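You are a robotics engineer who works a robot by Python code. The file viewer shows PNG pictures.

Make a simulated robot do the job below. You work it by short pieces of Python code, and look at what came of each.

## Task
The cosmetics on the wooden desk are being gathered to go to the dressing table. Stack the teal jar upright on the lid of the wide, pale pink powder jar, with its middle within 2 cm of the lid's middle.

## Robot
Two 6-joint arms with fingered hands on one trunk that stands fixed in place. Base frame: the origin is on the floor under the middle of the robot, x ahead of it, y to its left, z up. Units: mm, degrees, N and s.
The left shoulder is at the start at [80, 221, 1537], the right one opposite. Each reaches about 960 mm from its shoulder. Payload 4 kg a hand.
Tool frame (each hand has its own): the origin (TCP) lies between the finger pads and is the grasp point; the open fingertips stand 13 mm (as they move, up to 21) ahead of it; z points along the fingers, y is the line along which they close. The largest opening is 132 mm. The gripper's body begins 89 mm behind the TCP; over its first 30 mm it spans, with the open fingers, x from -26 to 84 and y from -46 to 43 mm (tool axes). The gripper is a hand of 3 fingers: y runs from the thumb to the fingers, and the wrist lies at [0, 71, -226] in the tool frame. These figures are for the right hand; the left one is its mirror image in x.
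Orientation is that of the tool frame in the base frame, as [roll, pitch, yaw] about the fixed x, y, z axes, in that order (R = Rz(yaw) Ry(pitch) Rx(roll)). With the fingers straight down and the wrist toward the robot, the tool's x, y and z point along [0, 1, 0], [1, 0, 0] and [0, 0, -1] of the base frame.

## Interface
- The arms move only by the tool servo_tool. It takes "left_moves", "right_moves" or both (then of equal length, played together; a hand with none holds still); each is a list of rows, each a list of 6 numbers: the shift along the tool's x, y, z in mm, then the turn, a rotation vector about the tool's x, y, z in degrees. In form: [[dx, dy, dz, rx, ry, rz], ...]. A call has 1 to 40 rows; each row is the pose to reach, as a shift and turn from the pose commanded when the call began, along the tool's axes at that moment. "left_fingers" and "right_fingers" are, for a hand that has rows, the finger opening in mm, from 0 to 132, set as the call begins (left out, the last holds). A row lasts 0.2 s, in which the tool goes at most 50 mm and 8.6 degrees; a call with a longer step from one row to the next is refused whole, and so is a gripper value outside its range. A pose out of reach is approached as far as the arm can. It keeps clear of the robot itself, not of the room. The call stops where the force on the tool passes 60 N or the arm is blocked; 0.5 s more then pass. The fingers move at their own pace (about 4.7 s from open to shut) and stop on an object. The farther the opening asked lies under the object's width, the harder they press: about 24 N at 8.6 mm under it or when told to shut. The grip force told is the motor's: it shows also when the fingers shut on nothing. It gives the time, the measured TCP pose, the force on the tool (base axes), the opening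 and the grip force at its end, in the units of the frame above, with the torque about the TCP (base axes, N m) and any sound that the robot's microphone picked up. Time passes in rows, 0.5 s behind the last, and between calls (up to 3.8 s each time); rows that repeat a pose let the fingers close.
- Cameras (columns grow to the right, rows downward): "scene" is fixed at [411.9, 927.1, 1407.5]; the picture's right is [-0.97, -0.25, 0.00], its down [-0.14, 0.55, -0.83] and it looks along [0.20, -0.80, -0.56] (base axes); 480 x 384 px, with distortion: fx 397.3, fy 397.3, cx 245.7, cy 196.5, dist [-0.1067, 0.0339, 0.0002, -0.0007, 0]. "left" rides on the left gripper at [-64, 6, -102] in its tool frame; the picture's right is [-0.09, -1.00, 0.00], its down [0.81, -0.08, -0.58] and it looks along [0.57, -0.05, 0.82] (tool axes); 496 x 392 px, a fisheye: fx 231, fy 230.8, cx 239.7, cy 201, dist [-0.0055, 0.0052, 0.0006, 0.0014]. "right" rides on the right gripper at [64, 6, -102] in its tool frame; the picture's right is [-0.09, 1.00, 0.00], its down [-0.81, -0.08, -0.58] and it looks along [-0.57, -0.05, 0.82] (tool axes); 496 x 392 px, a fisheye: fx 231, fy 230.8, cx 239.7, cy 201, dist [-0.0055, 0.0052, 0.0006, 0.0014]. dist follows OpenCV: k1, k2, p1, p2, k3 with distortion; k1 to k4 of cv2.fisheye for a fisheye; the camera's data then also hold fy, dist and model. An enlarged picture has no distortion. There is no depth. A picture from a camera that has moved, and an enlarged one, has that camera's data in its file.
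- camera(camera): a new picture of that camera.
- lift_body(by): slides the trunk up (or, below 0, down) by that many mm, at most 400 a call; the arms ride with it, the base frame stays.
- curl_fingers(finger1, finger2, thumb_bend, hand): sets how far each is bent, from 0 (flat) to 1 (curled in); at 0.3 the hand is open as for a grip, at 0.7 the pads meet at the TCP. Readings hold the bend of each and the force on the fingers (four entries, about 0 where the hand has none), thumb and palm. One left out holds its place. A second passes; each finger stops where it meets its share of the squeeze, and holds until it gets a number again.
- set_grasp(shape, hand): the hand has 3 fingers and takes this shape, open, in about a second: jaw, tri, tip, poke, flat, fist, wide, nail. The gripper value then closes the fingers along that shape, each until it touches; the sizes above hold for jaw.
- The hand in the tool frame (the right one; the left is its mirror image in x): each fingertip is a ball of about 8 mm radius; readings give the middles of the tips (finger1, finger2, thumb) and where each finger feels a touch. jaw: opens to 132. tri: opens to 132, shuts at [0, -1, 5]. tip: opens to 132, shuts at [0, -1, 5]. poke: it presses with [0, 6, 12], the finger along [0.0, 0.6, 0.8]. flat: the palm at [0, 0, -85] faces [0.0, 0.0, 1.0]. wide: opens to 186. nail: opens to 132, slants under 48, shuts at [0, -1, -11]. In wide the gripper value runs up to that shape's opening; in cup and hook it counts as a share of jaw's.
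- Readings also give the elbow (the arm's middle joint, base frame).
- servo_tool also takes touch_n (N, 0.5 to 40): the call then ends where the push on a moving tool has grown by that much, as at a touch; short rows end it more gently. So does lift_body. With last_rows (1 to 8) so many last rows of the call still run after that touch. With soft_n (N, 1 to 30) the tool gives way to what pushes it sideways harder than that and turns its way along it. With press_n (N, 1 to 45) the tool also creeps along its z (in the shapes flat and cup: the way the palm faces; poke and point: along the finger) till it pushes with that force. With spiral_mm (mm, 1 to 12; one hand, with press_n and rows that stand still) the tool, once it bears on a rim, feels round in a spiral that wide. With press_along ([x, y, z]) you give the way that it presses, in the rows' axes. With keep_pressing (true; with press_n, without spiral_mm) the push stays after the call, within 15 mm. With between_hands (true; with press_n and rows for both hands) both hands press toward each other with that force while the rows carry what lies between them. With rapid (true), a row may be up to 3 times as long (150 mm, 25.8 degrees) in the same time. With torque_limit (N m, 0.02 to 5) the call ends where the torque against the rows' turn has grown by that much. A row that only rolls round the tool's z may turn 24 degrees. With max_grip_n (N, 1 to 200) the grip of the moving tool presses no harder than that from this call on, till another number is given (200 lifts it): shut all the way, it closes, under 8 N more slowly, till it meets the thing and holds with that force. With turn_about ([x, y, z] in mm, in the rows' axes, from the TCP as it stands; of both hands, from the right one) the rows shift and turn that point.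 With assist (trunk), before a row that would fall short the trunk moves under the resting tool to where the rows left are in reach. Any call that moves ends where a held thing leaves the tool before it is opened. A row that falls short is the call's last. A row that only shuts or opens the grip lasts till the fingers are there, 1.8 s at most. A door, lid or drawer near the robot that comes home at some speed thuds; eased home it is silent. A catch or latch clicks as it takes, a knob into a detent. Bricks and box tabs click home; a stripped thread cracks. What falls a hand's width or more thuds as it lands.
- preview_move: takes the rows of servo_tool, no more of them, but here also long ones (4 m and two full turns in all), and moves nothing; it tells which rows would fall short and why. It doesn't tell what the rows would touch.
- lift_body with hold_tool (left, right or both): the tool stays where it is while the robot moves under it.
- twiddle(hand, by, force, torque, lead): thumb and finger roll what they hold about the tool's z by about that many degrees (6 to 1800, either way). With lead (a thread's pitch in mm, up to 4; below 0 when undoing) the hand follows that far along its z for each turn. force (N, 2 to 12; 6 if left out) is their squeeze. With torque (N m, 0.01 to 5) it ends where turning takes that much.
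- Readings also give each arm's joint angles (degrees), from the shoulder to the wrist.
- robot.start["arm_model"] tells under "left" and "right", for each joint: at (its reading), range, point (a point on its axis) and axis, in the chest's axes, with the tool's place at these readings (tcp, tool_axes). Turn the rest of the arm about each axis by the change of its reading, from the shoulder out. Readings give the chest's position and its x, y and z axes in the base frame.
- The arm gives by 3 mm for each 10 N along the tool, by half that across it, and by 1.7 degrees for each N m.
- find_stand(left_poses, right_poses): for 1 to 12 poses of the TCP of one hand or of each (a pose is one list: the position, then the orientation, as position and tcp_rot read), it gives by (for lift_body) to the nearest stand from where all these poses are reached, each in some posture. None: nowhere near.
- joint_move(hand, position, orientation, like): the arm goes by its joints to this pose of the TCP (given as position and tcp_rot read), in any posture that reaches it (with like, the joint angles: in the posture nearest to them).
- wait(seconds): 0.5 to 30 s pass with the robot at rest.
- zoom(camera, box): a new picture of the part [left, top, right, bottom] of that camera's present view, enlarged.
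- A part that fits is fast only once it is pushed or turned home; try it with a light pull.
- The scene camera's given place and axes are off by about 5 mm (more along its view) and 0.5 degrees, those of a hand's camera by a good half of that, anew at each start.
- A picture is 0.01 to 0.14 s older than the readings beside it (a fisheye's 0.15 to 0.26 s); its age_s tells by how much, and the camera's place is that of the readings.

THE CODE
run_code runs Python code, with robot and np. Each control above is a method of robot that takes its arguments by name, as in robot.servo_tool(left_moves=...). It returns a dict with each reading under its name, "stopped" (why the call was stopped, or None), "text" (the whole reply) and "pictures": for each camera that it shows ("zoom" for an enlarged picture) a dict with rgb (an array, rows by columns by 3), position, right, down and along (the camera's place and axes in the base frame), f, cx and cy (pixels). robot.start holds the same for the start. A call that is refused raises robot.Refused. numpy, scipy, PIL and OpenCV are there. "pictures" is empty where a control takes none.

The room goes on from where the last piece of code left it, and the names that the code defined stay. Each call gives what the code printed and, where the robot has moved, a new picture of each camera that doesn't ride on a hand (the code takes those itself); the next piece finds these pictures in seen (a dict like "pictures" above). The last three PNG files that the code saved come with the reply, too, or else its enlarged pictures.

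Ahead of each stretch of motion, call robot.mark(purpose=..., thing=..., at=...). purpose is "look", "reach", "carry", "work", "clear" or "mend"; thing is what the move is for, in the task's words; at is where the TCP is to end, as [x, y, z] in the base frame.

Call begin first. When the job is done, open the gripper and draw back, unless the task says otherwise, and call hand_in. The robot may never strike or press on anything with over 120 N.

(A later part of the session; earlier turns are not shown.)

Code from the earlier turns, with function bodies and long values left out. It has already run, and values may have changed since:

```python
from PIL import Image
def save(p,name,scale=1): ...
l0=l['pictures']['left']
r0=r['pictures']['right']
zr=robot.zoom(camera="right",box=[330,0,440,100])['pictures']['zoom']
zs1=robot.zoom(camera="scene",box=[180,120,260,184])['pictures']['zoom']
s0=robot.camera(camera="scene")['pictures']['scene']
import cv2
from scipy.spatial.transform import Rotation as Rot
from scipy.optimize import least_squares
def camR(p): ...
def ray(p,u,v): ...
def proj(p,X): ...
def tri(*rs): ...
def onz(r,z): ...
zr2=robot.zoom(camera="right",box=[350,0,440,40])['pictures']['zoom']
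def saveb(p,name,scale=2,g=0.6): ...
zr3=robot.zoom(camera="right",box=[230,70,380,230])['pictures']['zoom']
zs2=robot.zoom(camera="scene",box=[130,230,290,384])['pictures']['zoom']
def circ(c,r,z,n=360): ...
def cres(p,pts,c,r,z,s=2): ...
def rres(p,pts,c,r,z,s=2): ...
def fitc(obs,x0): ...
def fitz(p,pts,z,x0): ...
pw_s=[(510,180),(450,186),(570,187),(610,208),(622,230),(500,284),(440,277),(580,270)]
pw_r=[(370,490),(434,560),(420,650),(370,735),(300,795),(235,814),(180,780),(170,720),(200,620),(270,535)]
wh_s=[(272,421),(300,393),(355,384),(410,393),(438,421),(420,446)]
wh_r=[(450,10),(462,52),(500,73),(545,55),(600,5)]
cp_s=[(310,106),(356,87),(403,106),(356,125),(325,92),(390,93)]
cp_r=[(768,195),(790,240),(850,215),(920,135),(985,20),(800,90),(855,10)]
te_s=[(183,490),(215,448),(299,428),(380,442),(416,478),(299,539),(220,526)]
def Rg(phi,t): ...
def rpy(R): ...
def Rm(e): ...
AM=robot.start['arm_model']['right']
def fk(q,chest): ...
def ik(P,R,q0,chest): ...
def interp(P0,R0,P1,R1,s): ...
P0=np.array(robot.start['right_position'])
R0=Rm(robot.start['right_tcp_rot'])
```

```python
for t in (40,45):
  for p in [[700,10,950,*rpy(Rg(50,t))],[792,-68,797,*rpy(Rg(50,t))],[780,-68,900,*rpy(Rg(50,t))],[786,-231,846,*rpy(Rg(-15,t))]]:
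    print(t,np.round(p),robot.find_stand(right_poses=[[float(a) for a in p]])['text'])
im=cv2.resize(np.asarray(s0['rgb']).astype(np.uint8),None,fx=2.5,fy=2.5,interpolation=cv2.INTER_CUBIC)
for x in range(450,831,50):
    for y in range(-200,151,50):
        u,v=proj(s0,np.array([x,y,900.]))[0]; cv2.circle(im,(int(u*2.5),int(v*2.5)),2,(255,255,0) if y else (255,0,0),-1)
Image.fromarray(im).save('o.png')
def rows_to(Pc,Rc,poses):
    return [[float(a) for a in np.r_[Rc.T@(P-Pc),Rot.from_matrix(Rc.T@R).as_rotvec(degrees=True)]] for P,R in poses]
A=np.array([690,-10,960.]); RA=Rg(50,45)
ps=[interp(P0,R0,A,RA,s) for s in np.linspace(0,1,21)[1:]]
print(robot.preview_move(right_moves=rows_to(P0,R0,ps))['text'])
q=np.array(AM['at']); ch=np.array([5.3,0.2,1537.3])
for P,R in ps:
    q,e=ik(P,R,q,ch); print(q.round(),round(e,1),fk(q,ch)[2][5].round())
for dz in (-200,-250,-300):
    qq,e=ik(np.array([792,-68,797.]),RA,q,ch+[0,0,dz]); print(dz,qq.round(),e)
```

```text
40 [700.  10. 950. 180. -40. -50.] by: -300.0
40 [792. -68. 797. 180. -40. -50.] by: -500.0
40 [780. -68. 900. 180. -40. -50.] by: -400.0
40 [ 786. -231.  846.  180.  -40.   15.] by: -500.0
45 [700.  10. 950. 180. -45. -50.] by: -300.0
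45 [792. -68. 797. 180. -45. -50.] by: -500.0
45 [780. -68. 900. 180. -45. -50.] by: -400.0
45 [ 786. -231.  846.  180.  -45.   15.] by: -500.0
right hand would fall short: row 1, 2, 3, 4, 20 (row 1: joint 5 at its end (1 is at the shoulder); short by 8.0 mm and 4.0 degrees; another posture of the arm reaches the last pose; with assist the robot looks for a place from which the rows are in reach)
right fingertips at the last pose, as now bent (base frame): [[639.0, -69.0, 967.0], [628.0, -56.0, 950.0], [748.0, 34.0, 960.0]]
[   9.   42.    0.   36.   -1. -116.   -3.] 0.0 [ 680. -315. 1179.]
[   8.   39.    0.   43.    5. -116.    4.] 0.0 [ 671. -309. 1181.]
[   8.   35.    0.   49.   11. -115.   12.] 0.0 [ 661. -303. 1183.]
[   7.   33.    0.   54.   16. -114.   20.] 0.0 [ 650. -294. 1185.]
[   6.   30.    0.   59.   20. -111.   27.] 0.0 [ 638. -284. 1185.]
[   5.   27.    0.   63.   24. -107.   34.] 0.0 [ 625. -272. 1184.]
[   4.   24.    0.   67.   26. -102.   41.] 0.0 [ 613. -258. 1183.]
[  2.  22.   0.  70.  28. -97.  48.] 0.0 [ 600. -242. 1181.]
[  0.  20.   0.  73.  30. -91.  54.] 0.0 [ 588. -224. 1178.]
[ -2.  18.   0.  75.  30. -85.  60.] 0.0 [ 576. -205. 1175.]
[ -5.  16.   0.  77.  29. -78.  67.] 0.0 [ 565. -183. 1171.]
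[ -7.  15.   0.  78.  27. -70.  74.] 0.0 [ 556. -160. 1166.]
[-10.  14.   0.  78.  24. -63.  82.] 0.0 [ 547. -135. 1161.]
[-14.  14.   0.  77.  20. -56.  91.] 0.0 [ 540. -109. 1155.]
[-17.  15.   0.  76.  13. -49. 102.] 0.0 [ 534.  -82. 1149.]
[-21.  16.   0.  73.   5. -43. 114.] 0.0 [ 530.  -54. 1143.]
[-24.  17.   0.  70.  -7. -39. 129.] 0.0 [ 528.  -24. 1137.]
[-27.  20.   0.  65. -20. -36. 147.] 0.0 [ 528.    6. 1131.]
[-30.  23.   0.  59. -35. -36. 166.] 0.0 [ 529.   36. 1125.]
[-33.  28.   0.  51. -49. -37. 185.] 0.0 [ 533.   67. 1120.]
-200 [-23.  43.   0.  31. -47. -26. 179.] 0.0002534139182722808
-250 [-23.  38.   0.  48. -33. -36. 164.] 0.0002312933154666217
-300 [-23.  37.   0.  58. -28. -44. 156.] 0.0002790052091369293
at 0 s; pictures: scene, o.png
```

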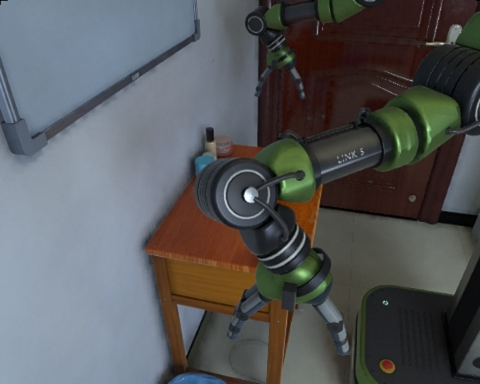

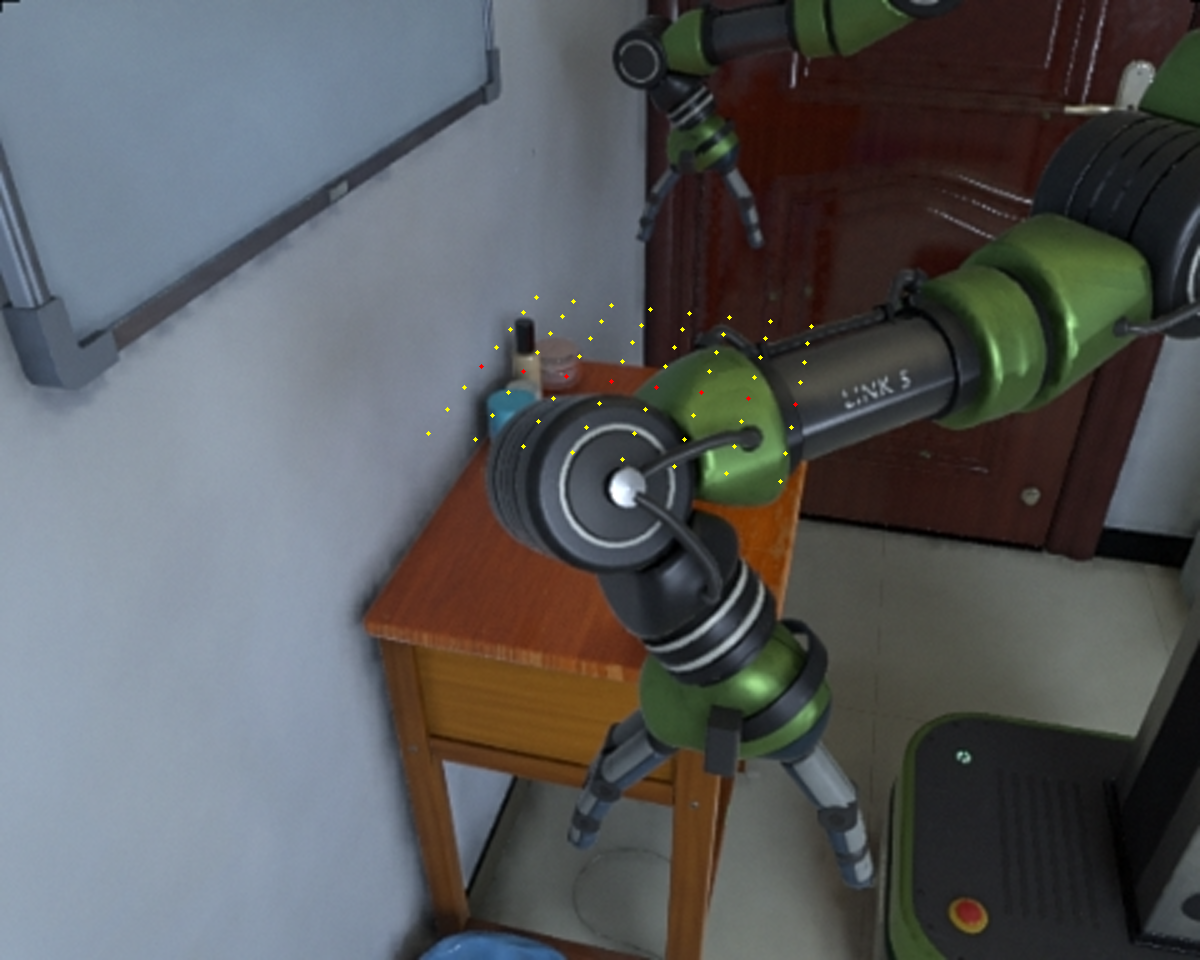

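```python
A=np.array([705,-35,950.]); RA=Rg(38,45)
def ease(n): 
    s=np.linspace(0,1,n+1)[1:]; return 0.5*s+0.5*(3*s**2-2*s**3)
ps=[]
for s in ease(22):
    st=1-(1-s)**2
    ps.append((P0+(A-P0)*s, Rg(-90+128*s,45*st)))
print(np.round(Rg(-90,0),2),np.round(R0,2))
rows1=rows_to(P0,R0,ps)
print(robot.preview_move(right_moves=rows1)['text'])
q=np.array(AM['at']); ch=np.array([5.3,0.2,1537.3]); Rp=R0
for P,R in ps:
    q,e=ik(P,R,q,ch); print(q.round(),round(e,1),fk(q,ch)[2][5].round(), round(np.degrees(Rot.from_matrix(Rp.T@R).magnitude()),1)); Rp=R
for dz in (-100,-200,-320):
    q,e=ik(A,RA,q,ch+[0,0,dz]); print(dz,q.round(),e)
```

```text
[[ 0.  1.  0.]
 [ 1. -0.  0.]
 [ 0. -0. -1.]] [[-0.  1. -0.]
 [ 1.  0. -0.]
 [-0. -0. -1.]]
every row is in reach
right fingertips at the last pose, as now bent (base frame): [[667.0, -103.0, 957.0], [654.0, -92.0, 940.0], [752.0, 20.0, 950.0]]
[  10.   47.    0.   26.   -3. -113.   -7.] 0.0 [ 689. -325. 1175.] 4.2
[  10.   48.    0.   23.    2. -112.   -5.] 0.0 [ 689. -332. 1174.] 4.8
[  11.   48.    0.   23.    7. -111.   -2.] 0.0 [ 688. -338. 1173.] 5.6
[  12.   47.    0.   25.   13. -112.    2.] 0.0 [ 683. -344. 1171.] 6.2
[  12.   44.    0.   30.   20. -112.    7.] 0.0 [ 675. -349. 1168.] 6.7
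[  12.   41.    0.   36.   26. -112.   12.] 0.0 [ 664. -351. 1164.] 7.1
[  13.   37.    0.   43.   33. -110.   18.] 0.0 [ 650. -349. 1159.] 7.4
[  12.   32.    0.   49.   39. -107.   24.] 0.0 [ 634. -343. 1154.] 7.6
[  12.   28.    0.   55.   44. -102.   30.] 0.0 [ 616. -332. 1149.] 7.7
[ 10.  24.   0.  61.  48. -96.  35.] 0.0 [ 597. -316. 1143.] 7.8
[  9.  20.   0.  66.  50. -88.  40.] 0.0 [ 579. -296. 1137.] 7.7
[  6.  17.   0.  70.  52. -80.  45.] 0.0 [ 563. -271. 1132.] 7.6
[  3.  14.   0.  73.  52. -70.  51.] 0.0 [ 548. -242. 1127.] 7.5
[ -1.  12.   0.  75.  50. -61.  56.] 0.0 [ 537. -211. 1123.] 7.3
[ -5.  11.   0.  75.  47. -51.  64.] 0.0 [ 528. -179. 1119.] 7.0
[-10.  11.   0.  75.  41. -43.  73.] 0.0 [ 523. -146. 1116.] 6.6
[-14.  12.   0.  73.  32. -35.  84.] 0.0 [ 521. -114. 1113.] 6.2
[-17.  13.   0.  71.  20. -30.  99.] 0.0 [ 521.  -84. 1112.] 5.8
[-21.  15.   0.  68.   6. -27. 115.] 0.0 [ 523.  -56. 1111.] 5.3
[-23.  18.   0.  65.  -8. -26. 132.] 0.0 [ 527.  -31. 1110.] 4.7
[-25.  20.   0.  61. -20. -26. 146.] 0.0 [ 531.  -10. 1110.] 4.0
[-27.  22.   0.  57. -29. -27. 157.] 0.0 [ 536.    8. 1110.] 3.3
-100 [-27.  20.   0.  78. -18. -43. 144.] 0.000177456028955104
-200 [-27.  23.   0.  91. -15. -58. 139.] 7.999988018969698e-05
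-320 [-27.  31.   0. 100. -13. -75. 134.] 6.666983306408746e-05
at 0 s; pictures: scene
```

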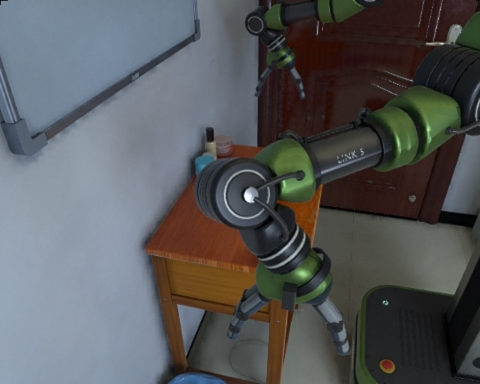

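```python
robot.mark(purpose="reach",thing="teal jar",at=[792,-68,798])
r=robot.servo_tool(right_moves=rows1,right_fingers=76); print(r['text'])
r1=robot.camera(camera="right")['pictures']['right']; saveb(r1,'r.png',2,0.7)
```

```text
t: 5.8
left_position: [442.6, 593.4, 949.0]
left_tcp_rot: [-180.0, 0.0, 89.9]
left_ft_force: [0.2, 0.0, 0.4]
left_ft_torque: [-0.01, 0.04, -0.01]
left_grip_width: 132.1
left_grip_force: 0.1
left_shape: jaw
left_bend: [0.3, 0.3, 0.3]
left_finger forces: [0.0, 0.0, 0.0, 0.1, 0.0, 0.0]
left_fingertips: [[-12.1, 73.6, 4.9], [12.8, 74.9, 4.6], [-0.2, -74.9, 3.9]]
left_joint angles: [40.8, 31.8, 0.0, 54.3, -27.8, -115.6, -46.4]
left_elbow: [253.2, 371.9, 1237.4]
right_position: [704.4, -36.5, 951.5]
right_tcp_rot: [-180.0, -45.0, -38.1]
right_ft_force: [-0.3, -0.7, 0.3]
right_ft_torque: [0.0, -0.02, 0.02]
right_grip_width: 75.4
right_grip_force: 0.0
right_shape: jaw
right_bend: [0.47, 0.47, 0.47]
right_finger forces: [0.0, 0.0, 0.0, 0.0, 0.1, 0.1]
right_fingertips: [[11.9, 46.3, 5.6], [-11.9, 45.6, 6.5], [-0.1, -47.4, 4.7]]
right_joint angles: [-26.5, 21.5, 0.0, 59.8, -27.5, -27.6, 155.6]
right_elbow: [233.9, -141.9, 1205.0]
right joints allow a turn about the tool's z of: [0.0, -110.0]
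trunk travel left (down, up): [-790.0, 50.0]
chest position: [4.0, 1.4, 1536.5]
chest axes: [[1.0, 0.0, -0.0028], [0.0, 1.0, -0.0016], [0.0028, 0.0016, 1.0]]
at 6 s; pictures: scene, r.png
```

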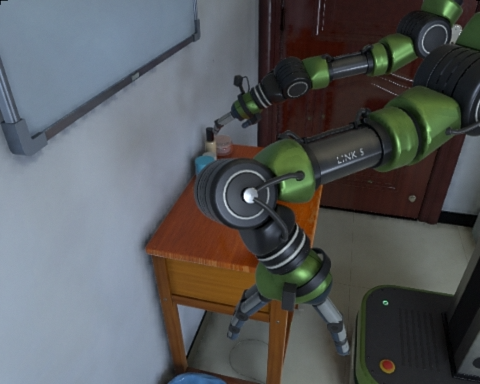

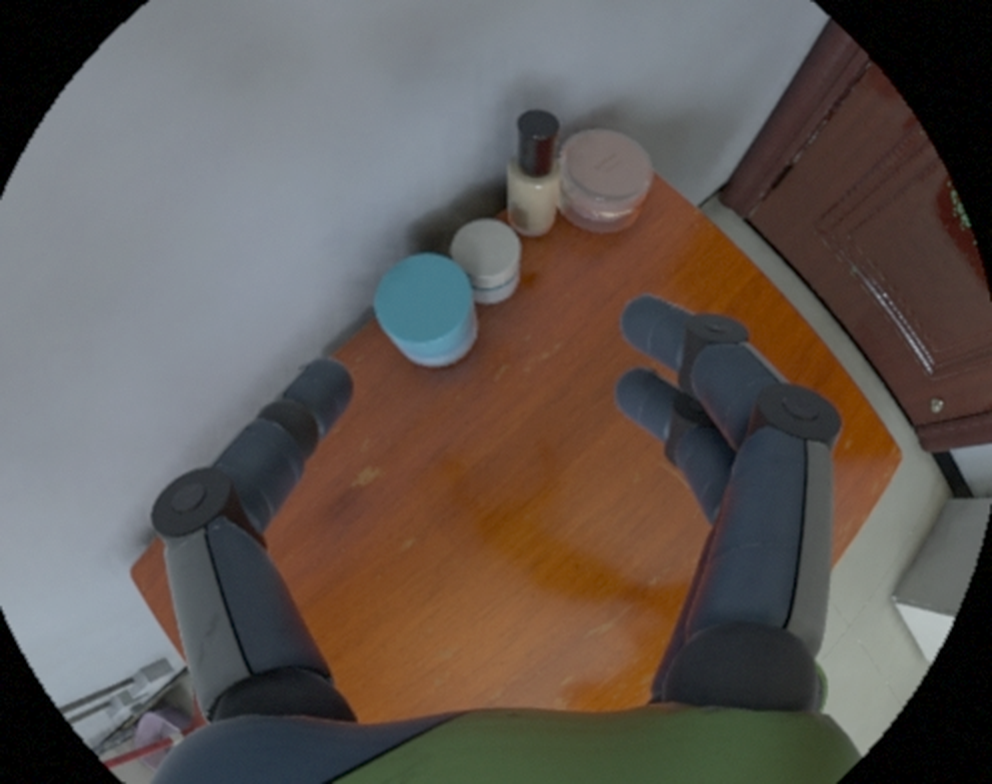

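```python
za=robot.zoom(camera="right",box=[178,100,270,192])['pictures']['zoom']; saveb(za,'za.png',2,.7)
zb=robot.zoom(camera="right",box=[245,42,335,132])['pictures']['zoom']; saveb(zb,'zb.png',2,.7)
for p in (za,zb): print({k:v for k,v in p.items() if k!='rgb'})
```

```text
{'position': array([ 678.6,  -23.8, 1068.3]), 'right': array([-0.6653, -0.7437, -0.0658]), 'down': array([-0.7269,  0.6654, -0.1702]), 'along': array([ 0.1703, -0.0654, -0.9832]), 'f': 1121.4, 'cx': 333.3, 'cy': 539.7, 'age_s': 0.22}
{'position': array([ 678.6,  -23.8, 1068.3]), 'right': array([-0.6653, -0.7437, -0.0658]), 'down': array([-0.7269,  0.6654, -0.1702]), 'along': array([ 0.1703, -0.0654, -0.9832]), 'f': 852.4, 'cx': 10.5, 'cy': 758.5, 'age_s': 0.22}
at 6 s; pictures: za.png, zb.png
```

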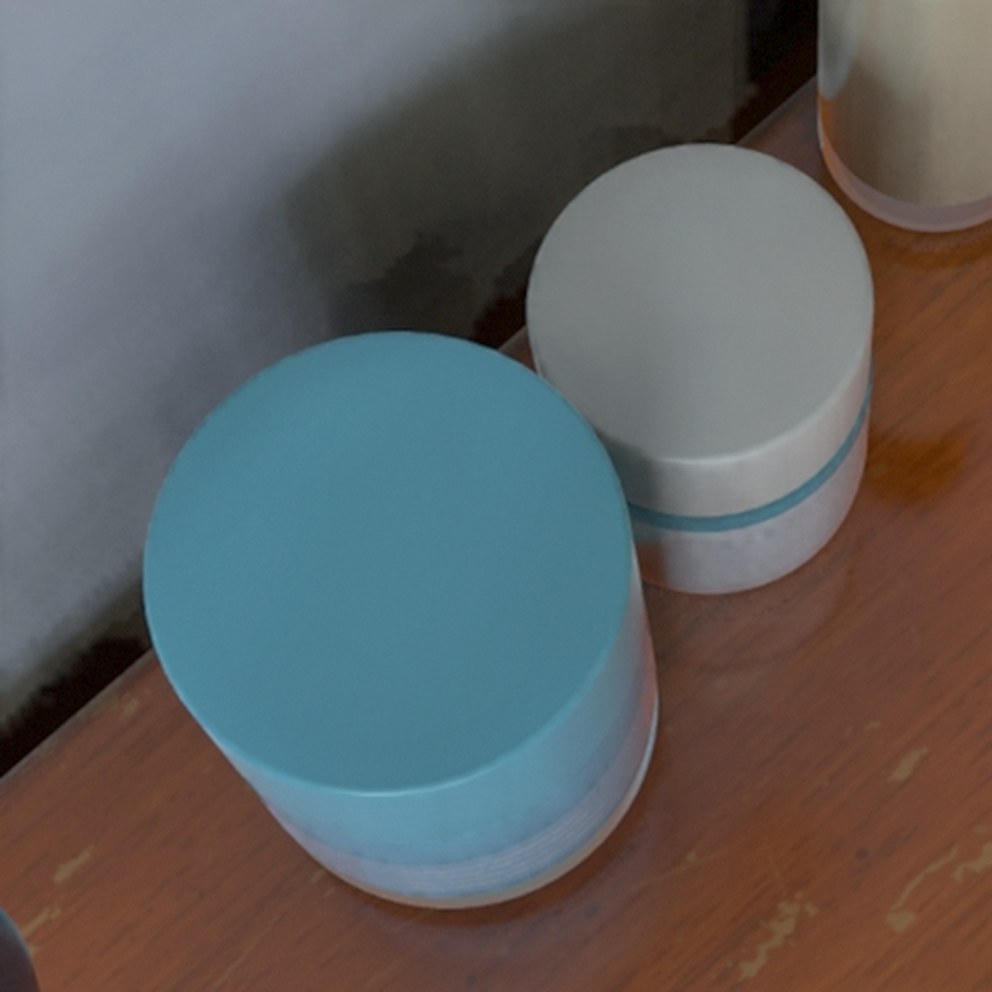

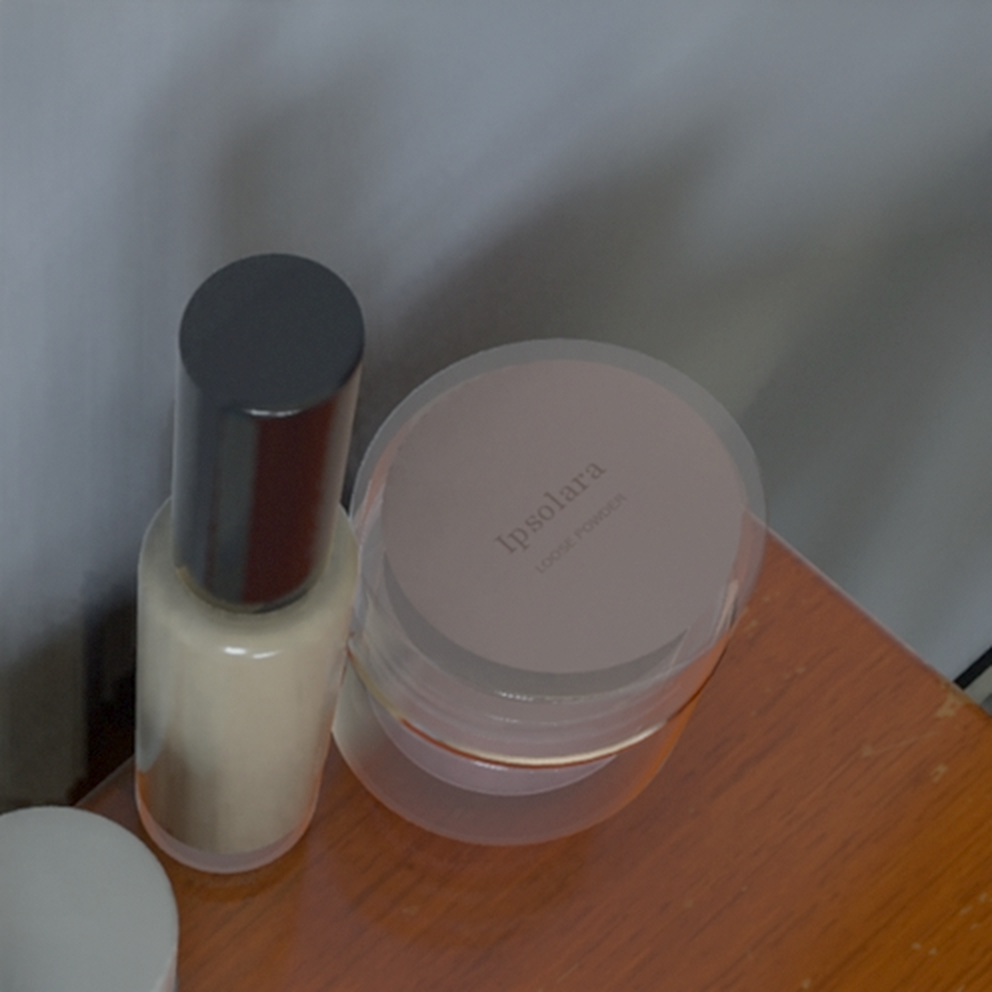

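```python
te_a=[(400,331),(300,353),(200,425),(144,570),(170,675),(260,767),(380,794),(480,769),(590,675),(632,545),(595,432),(500,353)]
te_ab=[(330,868),(440,909),(540,886),(620,820),(658,715)]
wh_a=[(710,143),(600,178),(528,295),(560,395),(700,461),(800,425),(873,300),(830,195)]
pw_b=[(560,338),(440,375),(354,500),(400,635),(530,697),(680,660),(765,520),(715,400)]
cp_b=[(275,254),(200,290),(179,340),(210,395),(270,414),(340,385),(364,335),(340,278)]
print('teal',fitc([(zs1,te_s),(za,te_a)],[790,-70,820,30]))
print('white',fitc([(zs1,wh_s),(za,wh_a),(zr,wh_r)],[790,-120,810,22]))
print('white hand only',fitc([(za,wh_a),(zr,wh_r)],[790,-120,810,22]))
print('powder',fitc([(zs1,pw_s),(zr,pw_r),(zb,pw_b)],[785,-228,816,35]))
print('powder hand only',fitc([(zr,pw_r),(zb,pw_b)],[785,-228,816,35]))
print('cap',fitc([(zb,cp_b),(zr,cp_r)],[805,-175,875,13]))
print('letter I',tri(ray(zr,321/2,617/2),ray(zb,505/2,545/2)),'letter a',tri(ray(zr,287/2,712/2),ray(zb,597/2,468/2)))
for z in (760,764,768): print(z,'teal bottom',fitz(za,te_ab,z,[790,-70,29]),'edge',onz(ray(za,0,778/2),z),onz(ray(za,815/2,78/2),z),onz(ray(zr,505/2,110/2),z),'side',onz(ray(zb,770/2,527/2),z),onz(ray(zb,950/2,681/2),z),onz(ray(zr,0,917/2),z))
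for z in (815,820,825): print(z,'teal top',fitz(za,te_a,z,[790,-70,29]))
```

```text
teal (array([787.2, -56.3, 828.6,  28.3]), array([ 1.1,  1.1,  0.5, -0.1,  0.8,  0.5,  0.3, -0.5, -0.8, -0.6, -0.4,
       -0.4, -0.1, -0.2, -0.4, -0.4,  0.1, -0.1, -0.4]))
white (array([ 794.2, -115.1,  811.2,   23.7]), array([-1.2,  3.2,  3.4,  2.2, -0.5, -3.7, -6.7, -3.1,  1.7,  3.1,  2.2,
       -0.8, -5.4, -8.3,  2.6,  3.6,  3.7,  2.7,  1.1]))
white hand only (array([ 799.6, -113.6,  798.8,   22.3]), array([-0.5, -0.7, -0.1, -0.1,  0.5,  0.2,  0.4, -0.2, -1.3, -0.4,  0.4,
        0.7,  1. ]))
powder (array([ 786.5, -227.1,  816. ,   33.8]), array([  3. ,   3.2,   2.8,   0.9,  -0.3,  -4.2,  -3.6,  -3.2,  -5.7,
        -4.4,  -1.5,   1.3,   3.5,   4.7,   4.3,   2.5,  -0.4,  -4. ,
        -6.4,  -0.4,   7.3,  10. ,   7.9,   1.3,  -7.4, -11.1]))
powder hand only (array([ 795.9, -230. ,  798.8,   35.6]), array([ 0. ,  0.8,  1.4,  1.3,  0.7,  0.3, -0.2, -0.7, -0.5, -0.9, -1.2,
       -2.1, -1.1,  0.3,  1.1,  0.7,  0.5, -0.3]))
cap (array([ 816.1, -174.3,  862.2,   12.7]), array([-1.2, -1.6, -0.4,  0.6,  1.3,  1.2,  0.6, -0.4, -1.3,  0.6,  1.5,
        0.7,  0.9, -1.4, -1.1]))
letter I (array([ 797.3, -219.1,  800. ]), [1.3, 1.3]) letter a (array([ 796.3, -240.1,  800.8]), [1.0, 1.0])
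760 teal bottom (array([793.2, -57.9,  29.4]), array([-0.1,  0.2, -0.1, -0.1,  0.1])) edge [831.2  -2.1 760. ] [ 831.1 -163.   760. ] [ 831.1 -123.1  760. ] side [ 779.9 -286.6  760. ] [ 732.7 -286.4  760. ] [ 731.1 -295.   760. ]
764 teal bottom (array([791.7, -57.4,  29. ]), array([-0.1,  0.2, -0.1, -0.1,  0.1])) edge [829.2  -2.4 764. ] [ 829.1 -161.2  764. ] [ 828.2 -124.9  764. ] side [ 778.6 -283.2  764. ] [ 732. -283.  764.] [ 729.6 -294.5  764. ]
768 teal bottom (array([790.2, -57. ,  28.6]), array([-0.1,  0.2, -0.1, -0.1,  0.1])) edge [827.3  -2.7 768. ] [ 827.1 -159.4  768. ] [ 825.3 -126.8  768. ] side [ 777.3 -279.8  768. ] [ 731.3 -279.6  768. ] [ 728.1 -293.9  768. ]
815 teal top (array([793.1, -58.1,  29.5]), array([ 0. , -0.3, -0. ,  0.1,  0. ,  0.2,  0. , -0.3, -0.3,  0.3,  0.1,
       -0. ]))
820 teal top (array([790.9, -57.5,  28.9]), array([ 0. , -0.3, -0. ,  0.1,  0. ,  0.2,  0. , -0.3, -0.3,  0.3,  0.1,
       -0. ]))
825 teal top (array([788.6, -56.8,  28.4]), array([ 0. , -0.2, -0. ,  0.1,  0. ,  0.2,  0. , -0.3, -0.3,  0.3,  0.1,
       -0. ]))
at 6 s; pictures: none, as the robot has not moved
```

```python
robot.mark(purpose="reach",thing="teal jar",at=[791,-59,797])
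r=robot.lift_body(by=-310,hold_tool="right"); print(r['text'])
r2=robot.camera(camera="right")['pictures']['right']; saveb(r2,'r.png',2,0.7)
zs3=robot.zoom(camera="scene",box=[180,120,260,184])['pictures']['zoom']; saveb(zs3,'zs.png',2,.8)
za2=robot.zoom(camera="right",box=[178,100,270,192])['pictures']['zoom']; saveb(za2,'za.png',2,.7)
print({k:v for k,v in za2.items() if k!='rgb'})
```

```text
t: 10.8
left_position: [442.0, 592.9, 638.7]
left_tcp_rot: [-180.0, 0.0, 89.9]
left_ft_force: [1.2, -1.1, -0.5]
left_ft_torque: [0.03, 0.04, -0.01]
left_grip_width: 132.1
left_grip_force: 0.0
left_shape: jaw
left_bend: [0.3, 0.3, 0.3]
left_finger forces: [0.0, 0.1, 0.1, 0.1, 0.0, 0.0]
left_fingertips: [[-12.1, 73.6, 4.9], [12.8, 74.9, 4.6], [-0.2, -74.9, 3.9]]
left_joint angles: [40.7, 31.8, 0.0, 54.2, -27.8, -115.5, -46.3]
left_elbow: [253.6, 369.7, 927.9]
right_position: [703.7, -37.6, 952.2]
right_tcp_rot: [-180.0, -45.0, -38.1]
right_ft_force: [0.4, 1.0, -0.7]
right_ft_torque: [0.02, 0.05, 0.01]
right_grip_width: 75.4
right_grip_force: 0.0
right_shape: jaw
right_bend: [0.47, 0.47, 0.47]
right_finger forces: [0.0, 0.0, 0.2, 0.0, 0.1, 0.1]
right_fingertips: [[11.9, 46.3, 5.6], [-11.9, 45.6, 6.5], [-0.1, -47.4, 4.7]]
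right_joint angles: [-26.5, 29.8, 0.0, 100.6, -12.8, -74.3, 134.3]
right_elbow: [274.5, -121.5, 922.3]
trunk travel left (down, up): [-480.0, 360.0]
chest position: [4.3, 1.8, 1227.6]
chest axes: [[1.0, 0.0, -0.0029], [0.0, 1.0, -0.0016], [0.0029, 0.0016, 1.0]]
{'position': array([ 680. ,  -24.4, 1069.6]), 'right': array([-0.6648, -0.7443, -0.0638]), 'down': array([-0.7278,  0.6646, -0.1691]), 'along': array([ 0.1683, -0.0661, -0.9835]), 'f': 1121.4, 'cx': 333.3, 'cy': 539.7, 'age_s': 0.224}
at 11 s; pictures: scene, r.png, zs.png, za.png
```

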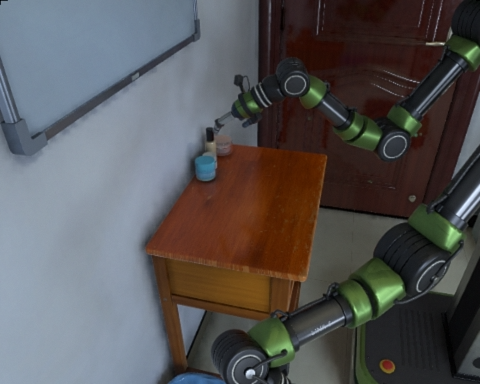

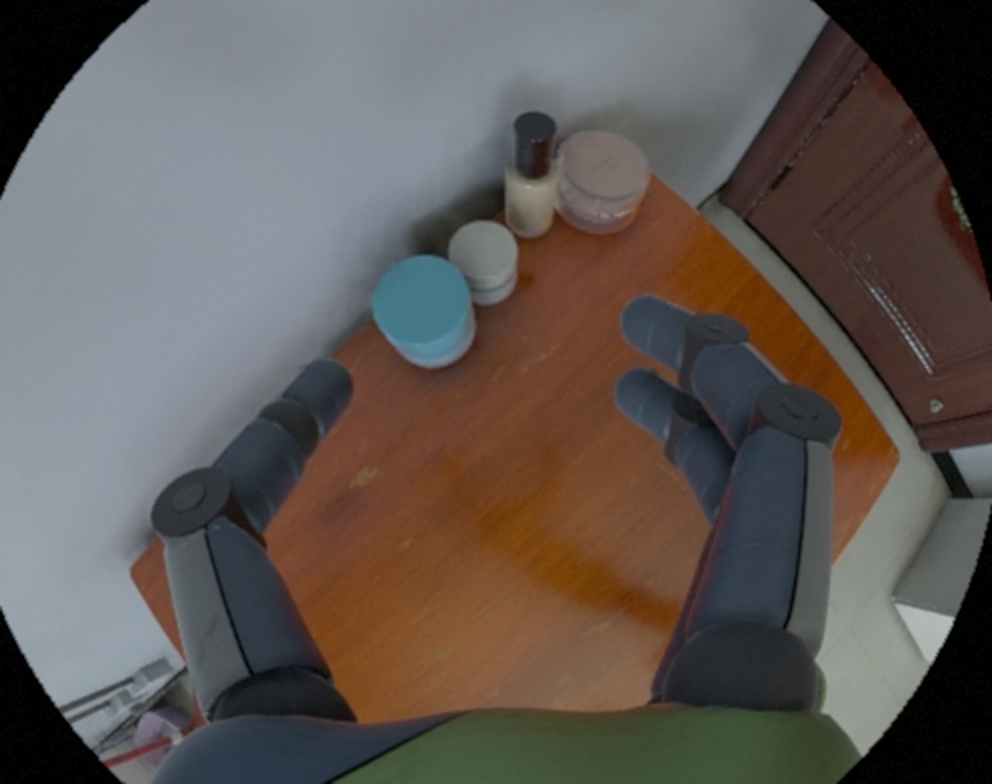

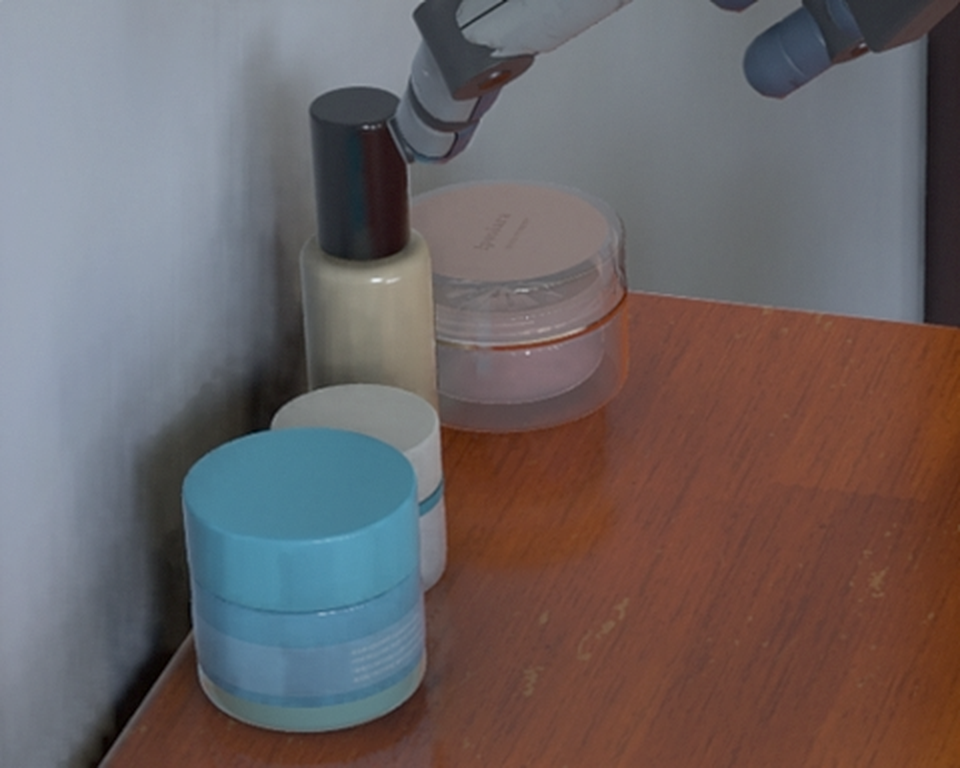

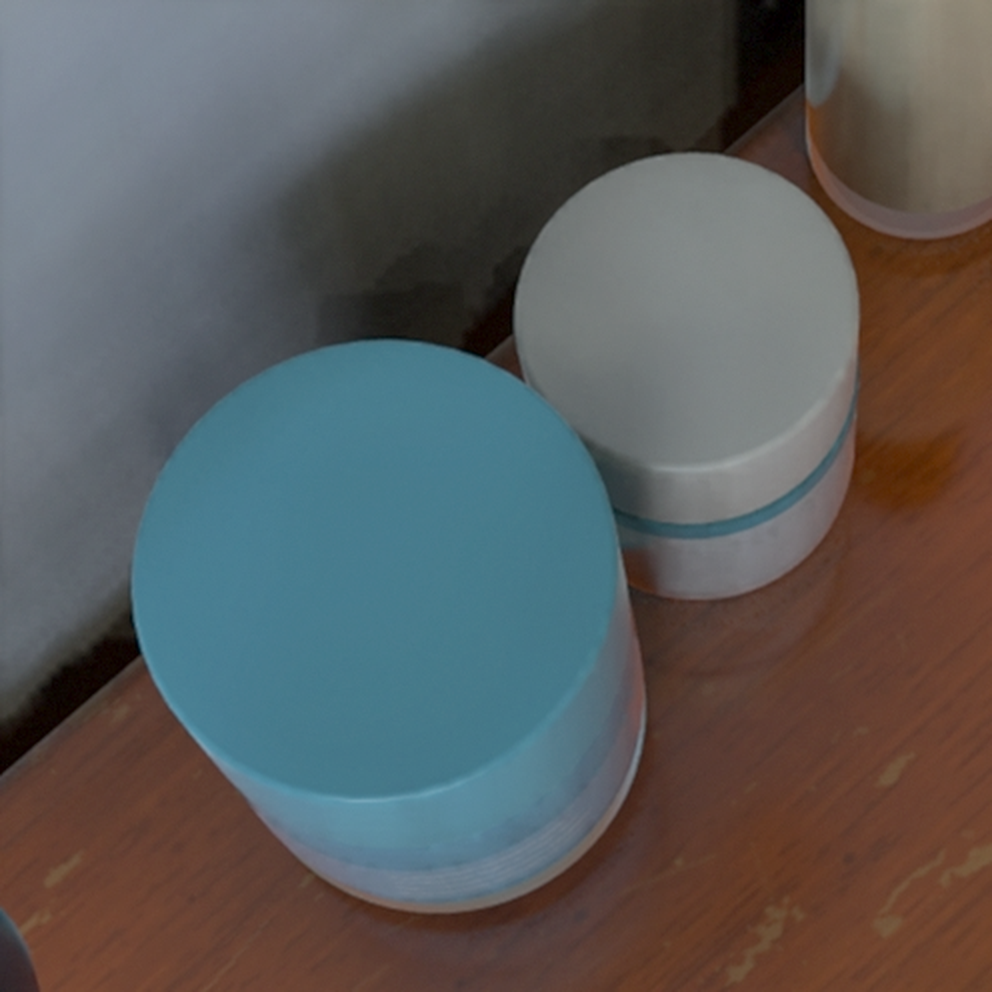

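```python
rA=r
def tipsW(r): return np.array(r['right_position'])+np.array(r['right_fingertips'])@Rm(r['right_tcp_rot']).T
def overlay(p,name,balls=(),circs=(),s=2,g=.7):
    a=(255*(np.asarray(p['rgb'])/255.)**g).astype(np.uint8); im=cv2.resize(a,None,fx=s,fy=s,interpolation=cv2.INTER_CUBIC)
    C=list(circs)
    for X in balls:
        d=X-p['position']; L=np.linalg.norm(d); d=d/L; e1=np.cross(d,[0,0,1.]); e1/=np.linalg.norm(e1); e2=np.cross(d,e1); an=np.linspace(0,2*np.pi,60)
        C.append(X+8*(np.outer(np.cos(an),e1)+np.outer(np.sin(an),e2)))
    for c in C:
        uv=(proj(p,c)+.5)*s-.5; cv2.polylines(im,[np.round(uv*16).astype(np.int32)],False,(255,255,0),1,cv2.LINE_AA,4)
    Image.fromarray(im).save(name)
zf=robot.zoom(camera="right",box=[295,135,385,225])['pictures']['zoom']; overlay(zf,'zf.png',tipsW(rA))
zt=robot.zoom(camera="right",box=[110,160,190,240])['pictures']['zoom']; overlay(zt,'zt.png',tipsW(rA))
zs4=robot.zoom(camera="scene",box=[200,85,280,149])['pictures']['zoom']; overlay(zs4,'zs4.png',tipsW(rA))
```

```text
at 11 s; pictures: zf.png, zt.png, zs4.png
```

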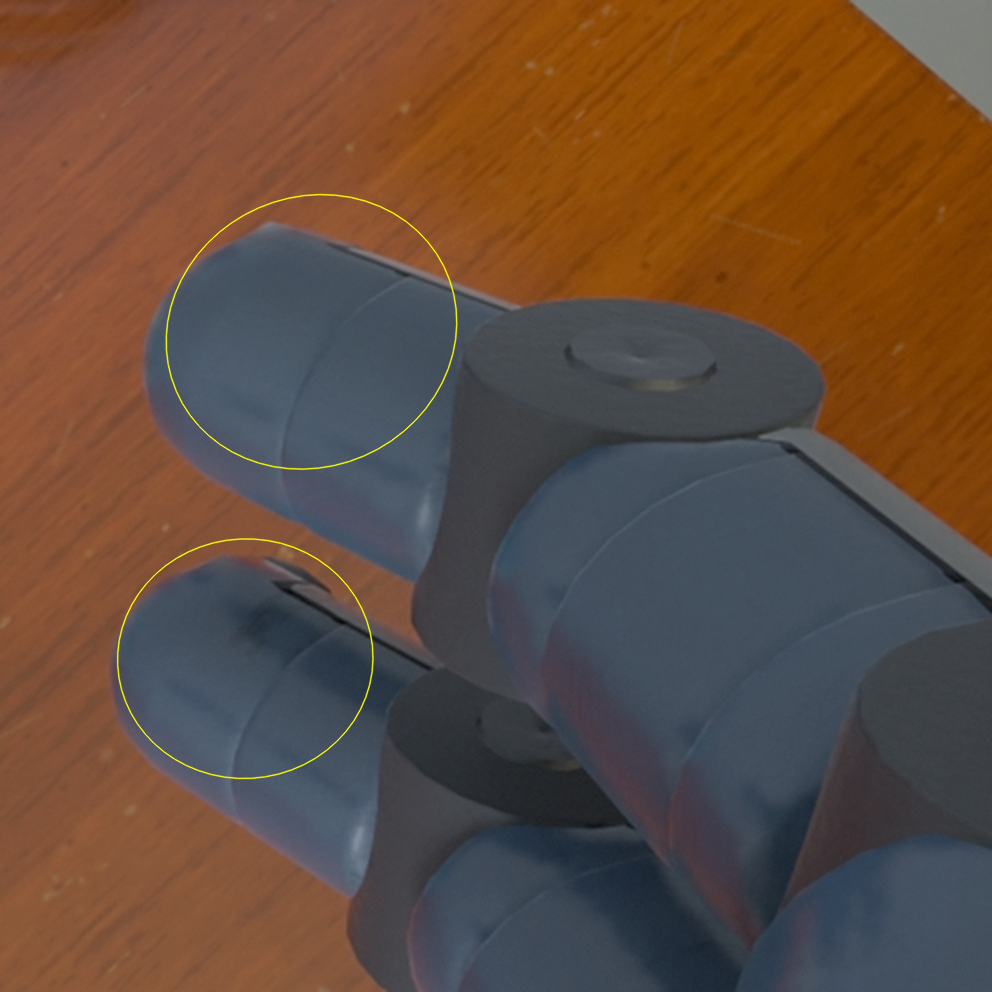

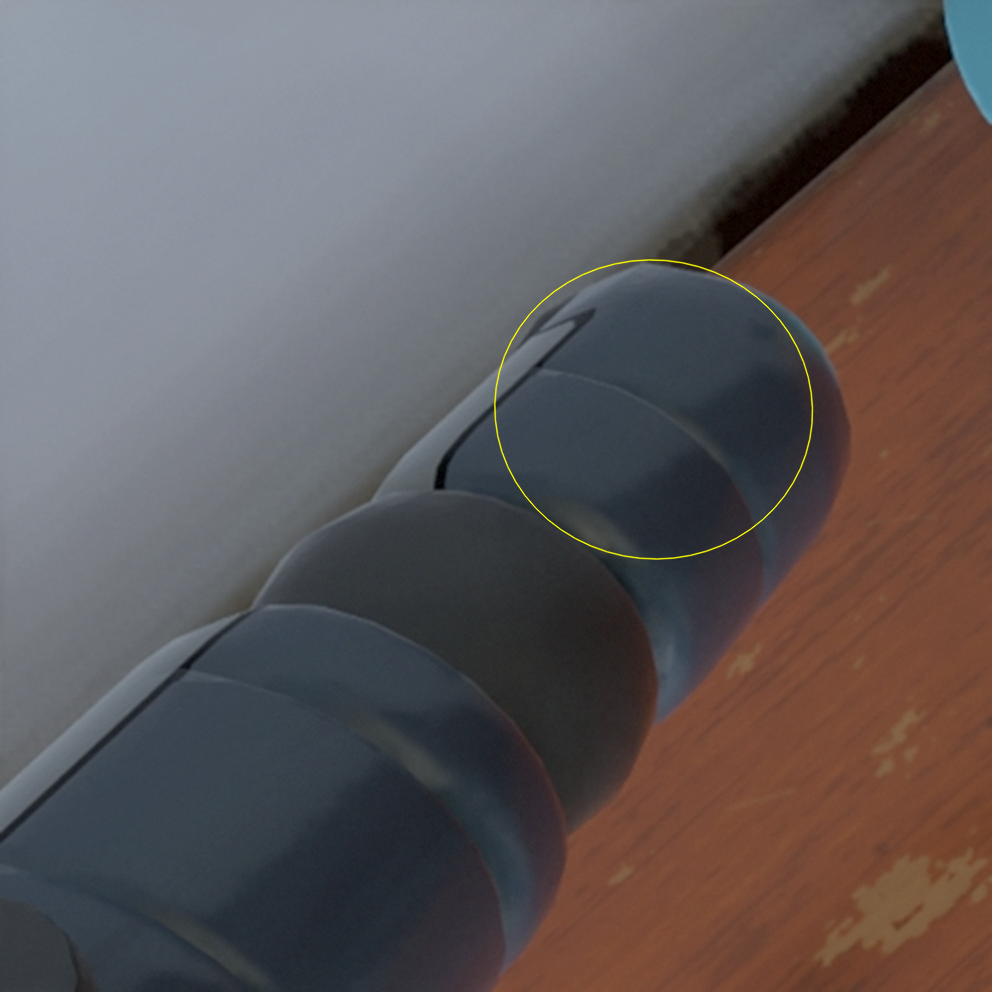

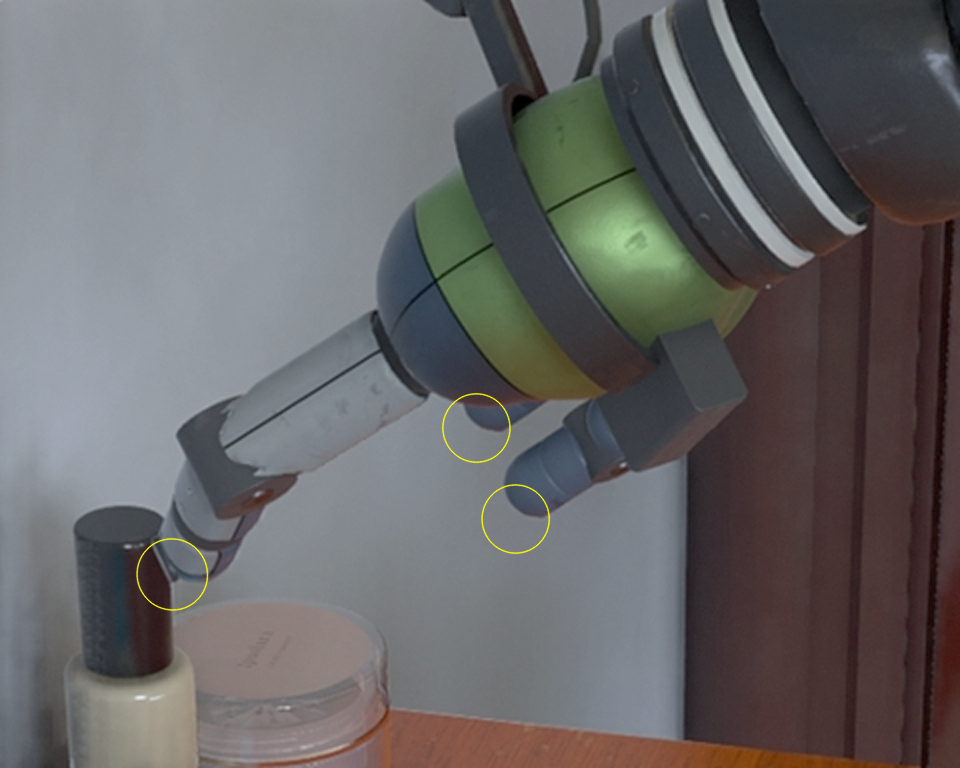

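```python
def adj(p,e):
    R=camR(p); U,_,Vt=np.linalg.svd(R); R=U@Vt
    R2=R@Rot.from_rotvec(np.radians(e[3:6])).as_matrix(); q=dict(p)
    q['position']=np.array(p['position'])+R@e[:3]; q['right'],q['down'],q['along']=R2.T; return q
te_sb=[(201,685),(240,718),(310,732),(380,719),(424,680)]
pw_sb=[(450,428),(510,432),(580,418),(625,385)]
pw_bb=[(340,750),(410,818),(510,845),(600,823),(665,762)]
pw_rb=[(100,735),(115,795),(150,818),(120,650),(165,595)]
wh_ab=[(660,585),(720,594),(800,567),(850,512)]
wh_r2b=[(195,200),(207,250),(245,270),(290,255),(205,120)]
te_a2=[(385,339),(290,361),(190,431),(133,575),(160,682),(250,771),(365,798),(470,773),(578,679),(618,550),(582,438),(487,360)]
def px(p,q,s=2): return ray(p,(q[0]+.5)/s-.5,(q[1]+.5)/s-.5)
def hit(p,q,z): o,d=px(p,q); return o+d*(z-o[2])/d[2]
def pd(p,q,X): o,d=px(p,q); return np.cross(X-o,d)
extra=[]
def ba(v,show=False):
    es,eh=v[:6],v[6:12]; zd,xe,ye=v[12:15]; te,wh,pw,cp=v[15:19],v[19:23],v[23:27],v[27:31]; rb=v[31:34]; xs=v[34]
    S=lambda p:adj(p,es); H=lambda p:adj(p,eh)
    o=[es/np.array([5,5,10,.5,.5,.5]),eh/np.array([3,3,3,.3,.3,.3]),(rb-0.7)/0.7]
    for c,obs in ((te,[(S(zs1),te_s),(H(za),te_a),(H(za2),te_a2)]),(wh,[(S(zs1),wh_s),(H(za),wh_a),(H(zr),wh_r)]),(pw,[(S(zs1),pw_s),(H(zr),pw_r),(H(zb),pw_b)]),(cp,[(S(zs1),cp_s),(H(zb),cp_b),(H(zr),cp_r)])):
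        for p,pts in obs: o.append(rres(p,pts,c[:2],c[3],c[2])/1.5)
    for c,dr,obs in ((te,rb[0],[(S(zs1),te_sb),(H(za),te_ab)]),(wh,rb[1],[(H(za),wh_ab),(H(zr2),wh_r2b)]),(pw,rb[2],[(S(zs1),pw_sb),(H(zr),pw_rb),(H(zb),pw_bb)])):
        for p,pts in obs: o.append(rres(p,pts,c[:2],c[3]-dr,zd)/1.5)
    for k,top,p,pts in extra:
        c=(te,wh,pw,cp)[k]; o.append(rres(H(p),pts,c[:2],c[3]-(0 if top else rb[k]),c[2] if top else zd)/1.2)
    o.append([(hit(H(za),(0,778),zd)[0]-xe)/2,(hit(H(za),(815,78),zd)[0]-xe)/2,(hit(H(zr),(505,110),zd)[0]-xe)/2,(hit(S(zs1),(100,766),zd)[0]-xe)/2])
    o.append([(hit(H(zb),(770,527),zd)[1]-ye)/2,(hit(H(zb),(950,681),zd)[1]-ye)/2,(hit(H(zr),(0,917),zd)[1]-ye)/2,(hit(S(zs1),(630,292),zd)[1]-ye)/2])
    o.append([(hit(H(zr3),(345,240),0)[0]-xs)/3,(hit(H(zr3),(322,830),0)[0]-xs)/3,(hit(S(zs2),(494,413),0)[0]-xs)/3,(hit(S(zs2),(395,660),0)[0]-xs)/3])
    T=tipsW(rA)
    o+= [pd(S(zs4),(537,485),T[1])/1.2,pd(S(zs4),(195,546),T[2])/1.5]
    o+= [pd(H(zf),(298,358),T[0])/1.2,pd(H(zf),(243,672),T[1])/1.2,pd(H(zt),(675,420),T[2])/1.2]
    if show:
        print('scene err',es.round(2),'hand err',eh.round(2)); print('desk',v[12:15].round(1),'teal',te.round(1),'white',wh.round(1),'powder',pw.round(1),'cap',cp.round(1),rb.round(1),'skirt',round(xs,1))
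        for z in (80,100): print(z,'wall',hit(H(zr3),(382,230),z).round(1),hit(H(zr3),(372,230),z).round(1),hit(S(zs2),(461,392),z).round(1),hit(S(zs2),(470,393),z).round(1))
    return np.concatenate([np.ravel(a) for a in o])
v0=np.r_[np.zeros(12),760,830,-290,793,-58,815,29,797,-114,802,22,793,-230,805,35,813,-175,865,12.5,.7,.7,.7,833]
sol=least_squares(ba,v0); f=ba(sol.x,True); print(np.sqrt(np.mean(f**2)),np.abs(f).max())
print(np.sqrt(np.diag(np.linalg.inv(sol.jac.T@sol.jac))).round(1))
```

```text
scene err [-4.74  2.68 -3.3  -0.27  0.01 -0.01] hand err [-0.55 -0.62 -2.05  0.19  0.2  -0.06]
desk [ 760.4  832.3 -290.3] teal [794.4 -59.  817.   29.5] white [ 798.2 -113.1  805.    22. ] powder [ 792.7 -227.8  806.9   34.5] cap [ 814.  -173.1  867.4   12.4] [0.3 0.7 0.4] skirt 835.7
80 wall [ 846.6 -386.9   80. ] [ 838.9 -386.2   80. ] [846.5 -80.9  80. ] [838.7 -81.8  80. ]
100 wall [ 842.  -384.2  100. ] [ 834.4 -383.5  100. ] [840.  -65.7 100. ] [832.3 -66.5 100. ]
0.422693395384798 1.2336137248212158
[3.6 3.2 7.6 0.2 0.2 0.2 0.9 0.8 1.3 0.2 0.2 0.2 1.9 1.4 1.3 0.8 0.8 1.6
 0.3 0.8 0.8 1.6 0.4 0.7 0.7 1.7 0.3 0.9 0.9 1.4 0.3 0.5 0.5 0.5 3. ]
at 11 s; pictures: none, as the robot has not moved
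```

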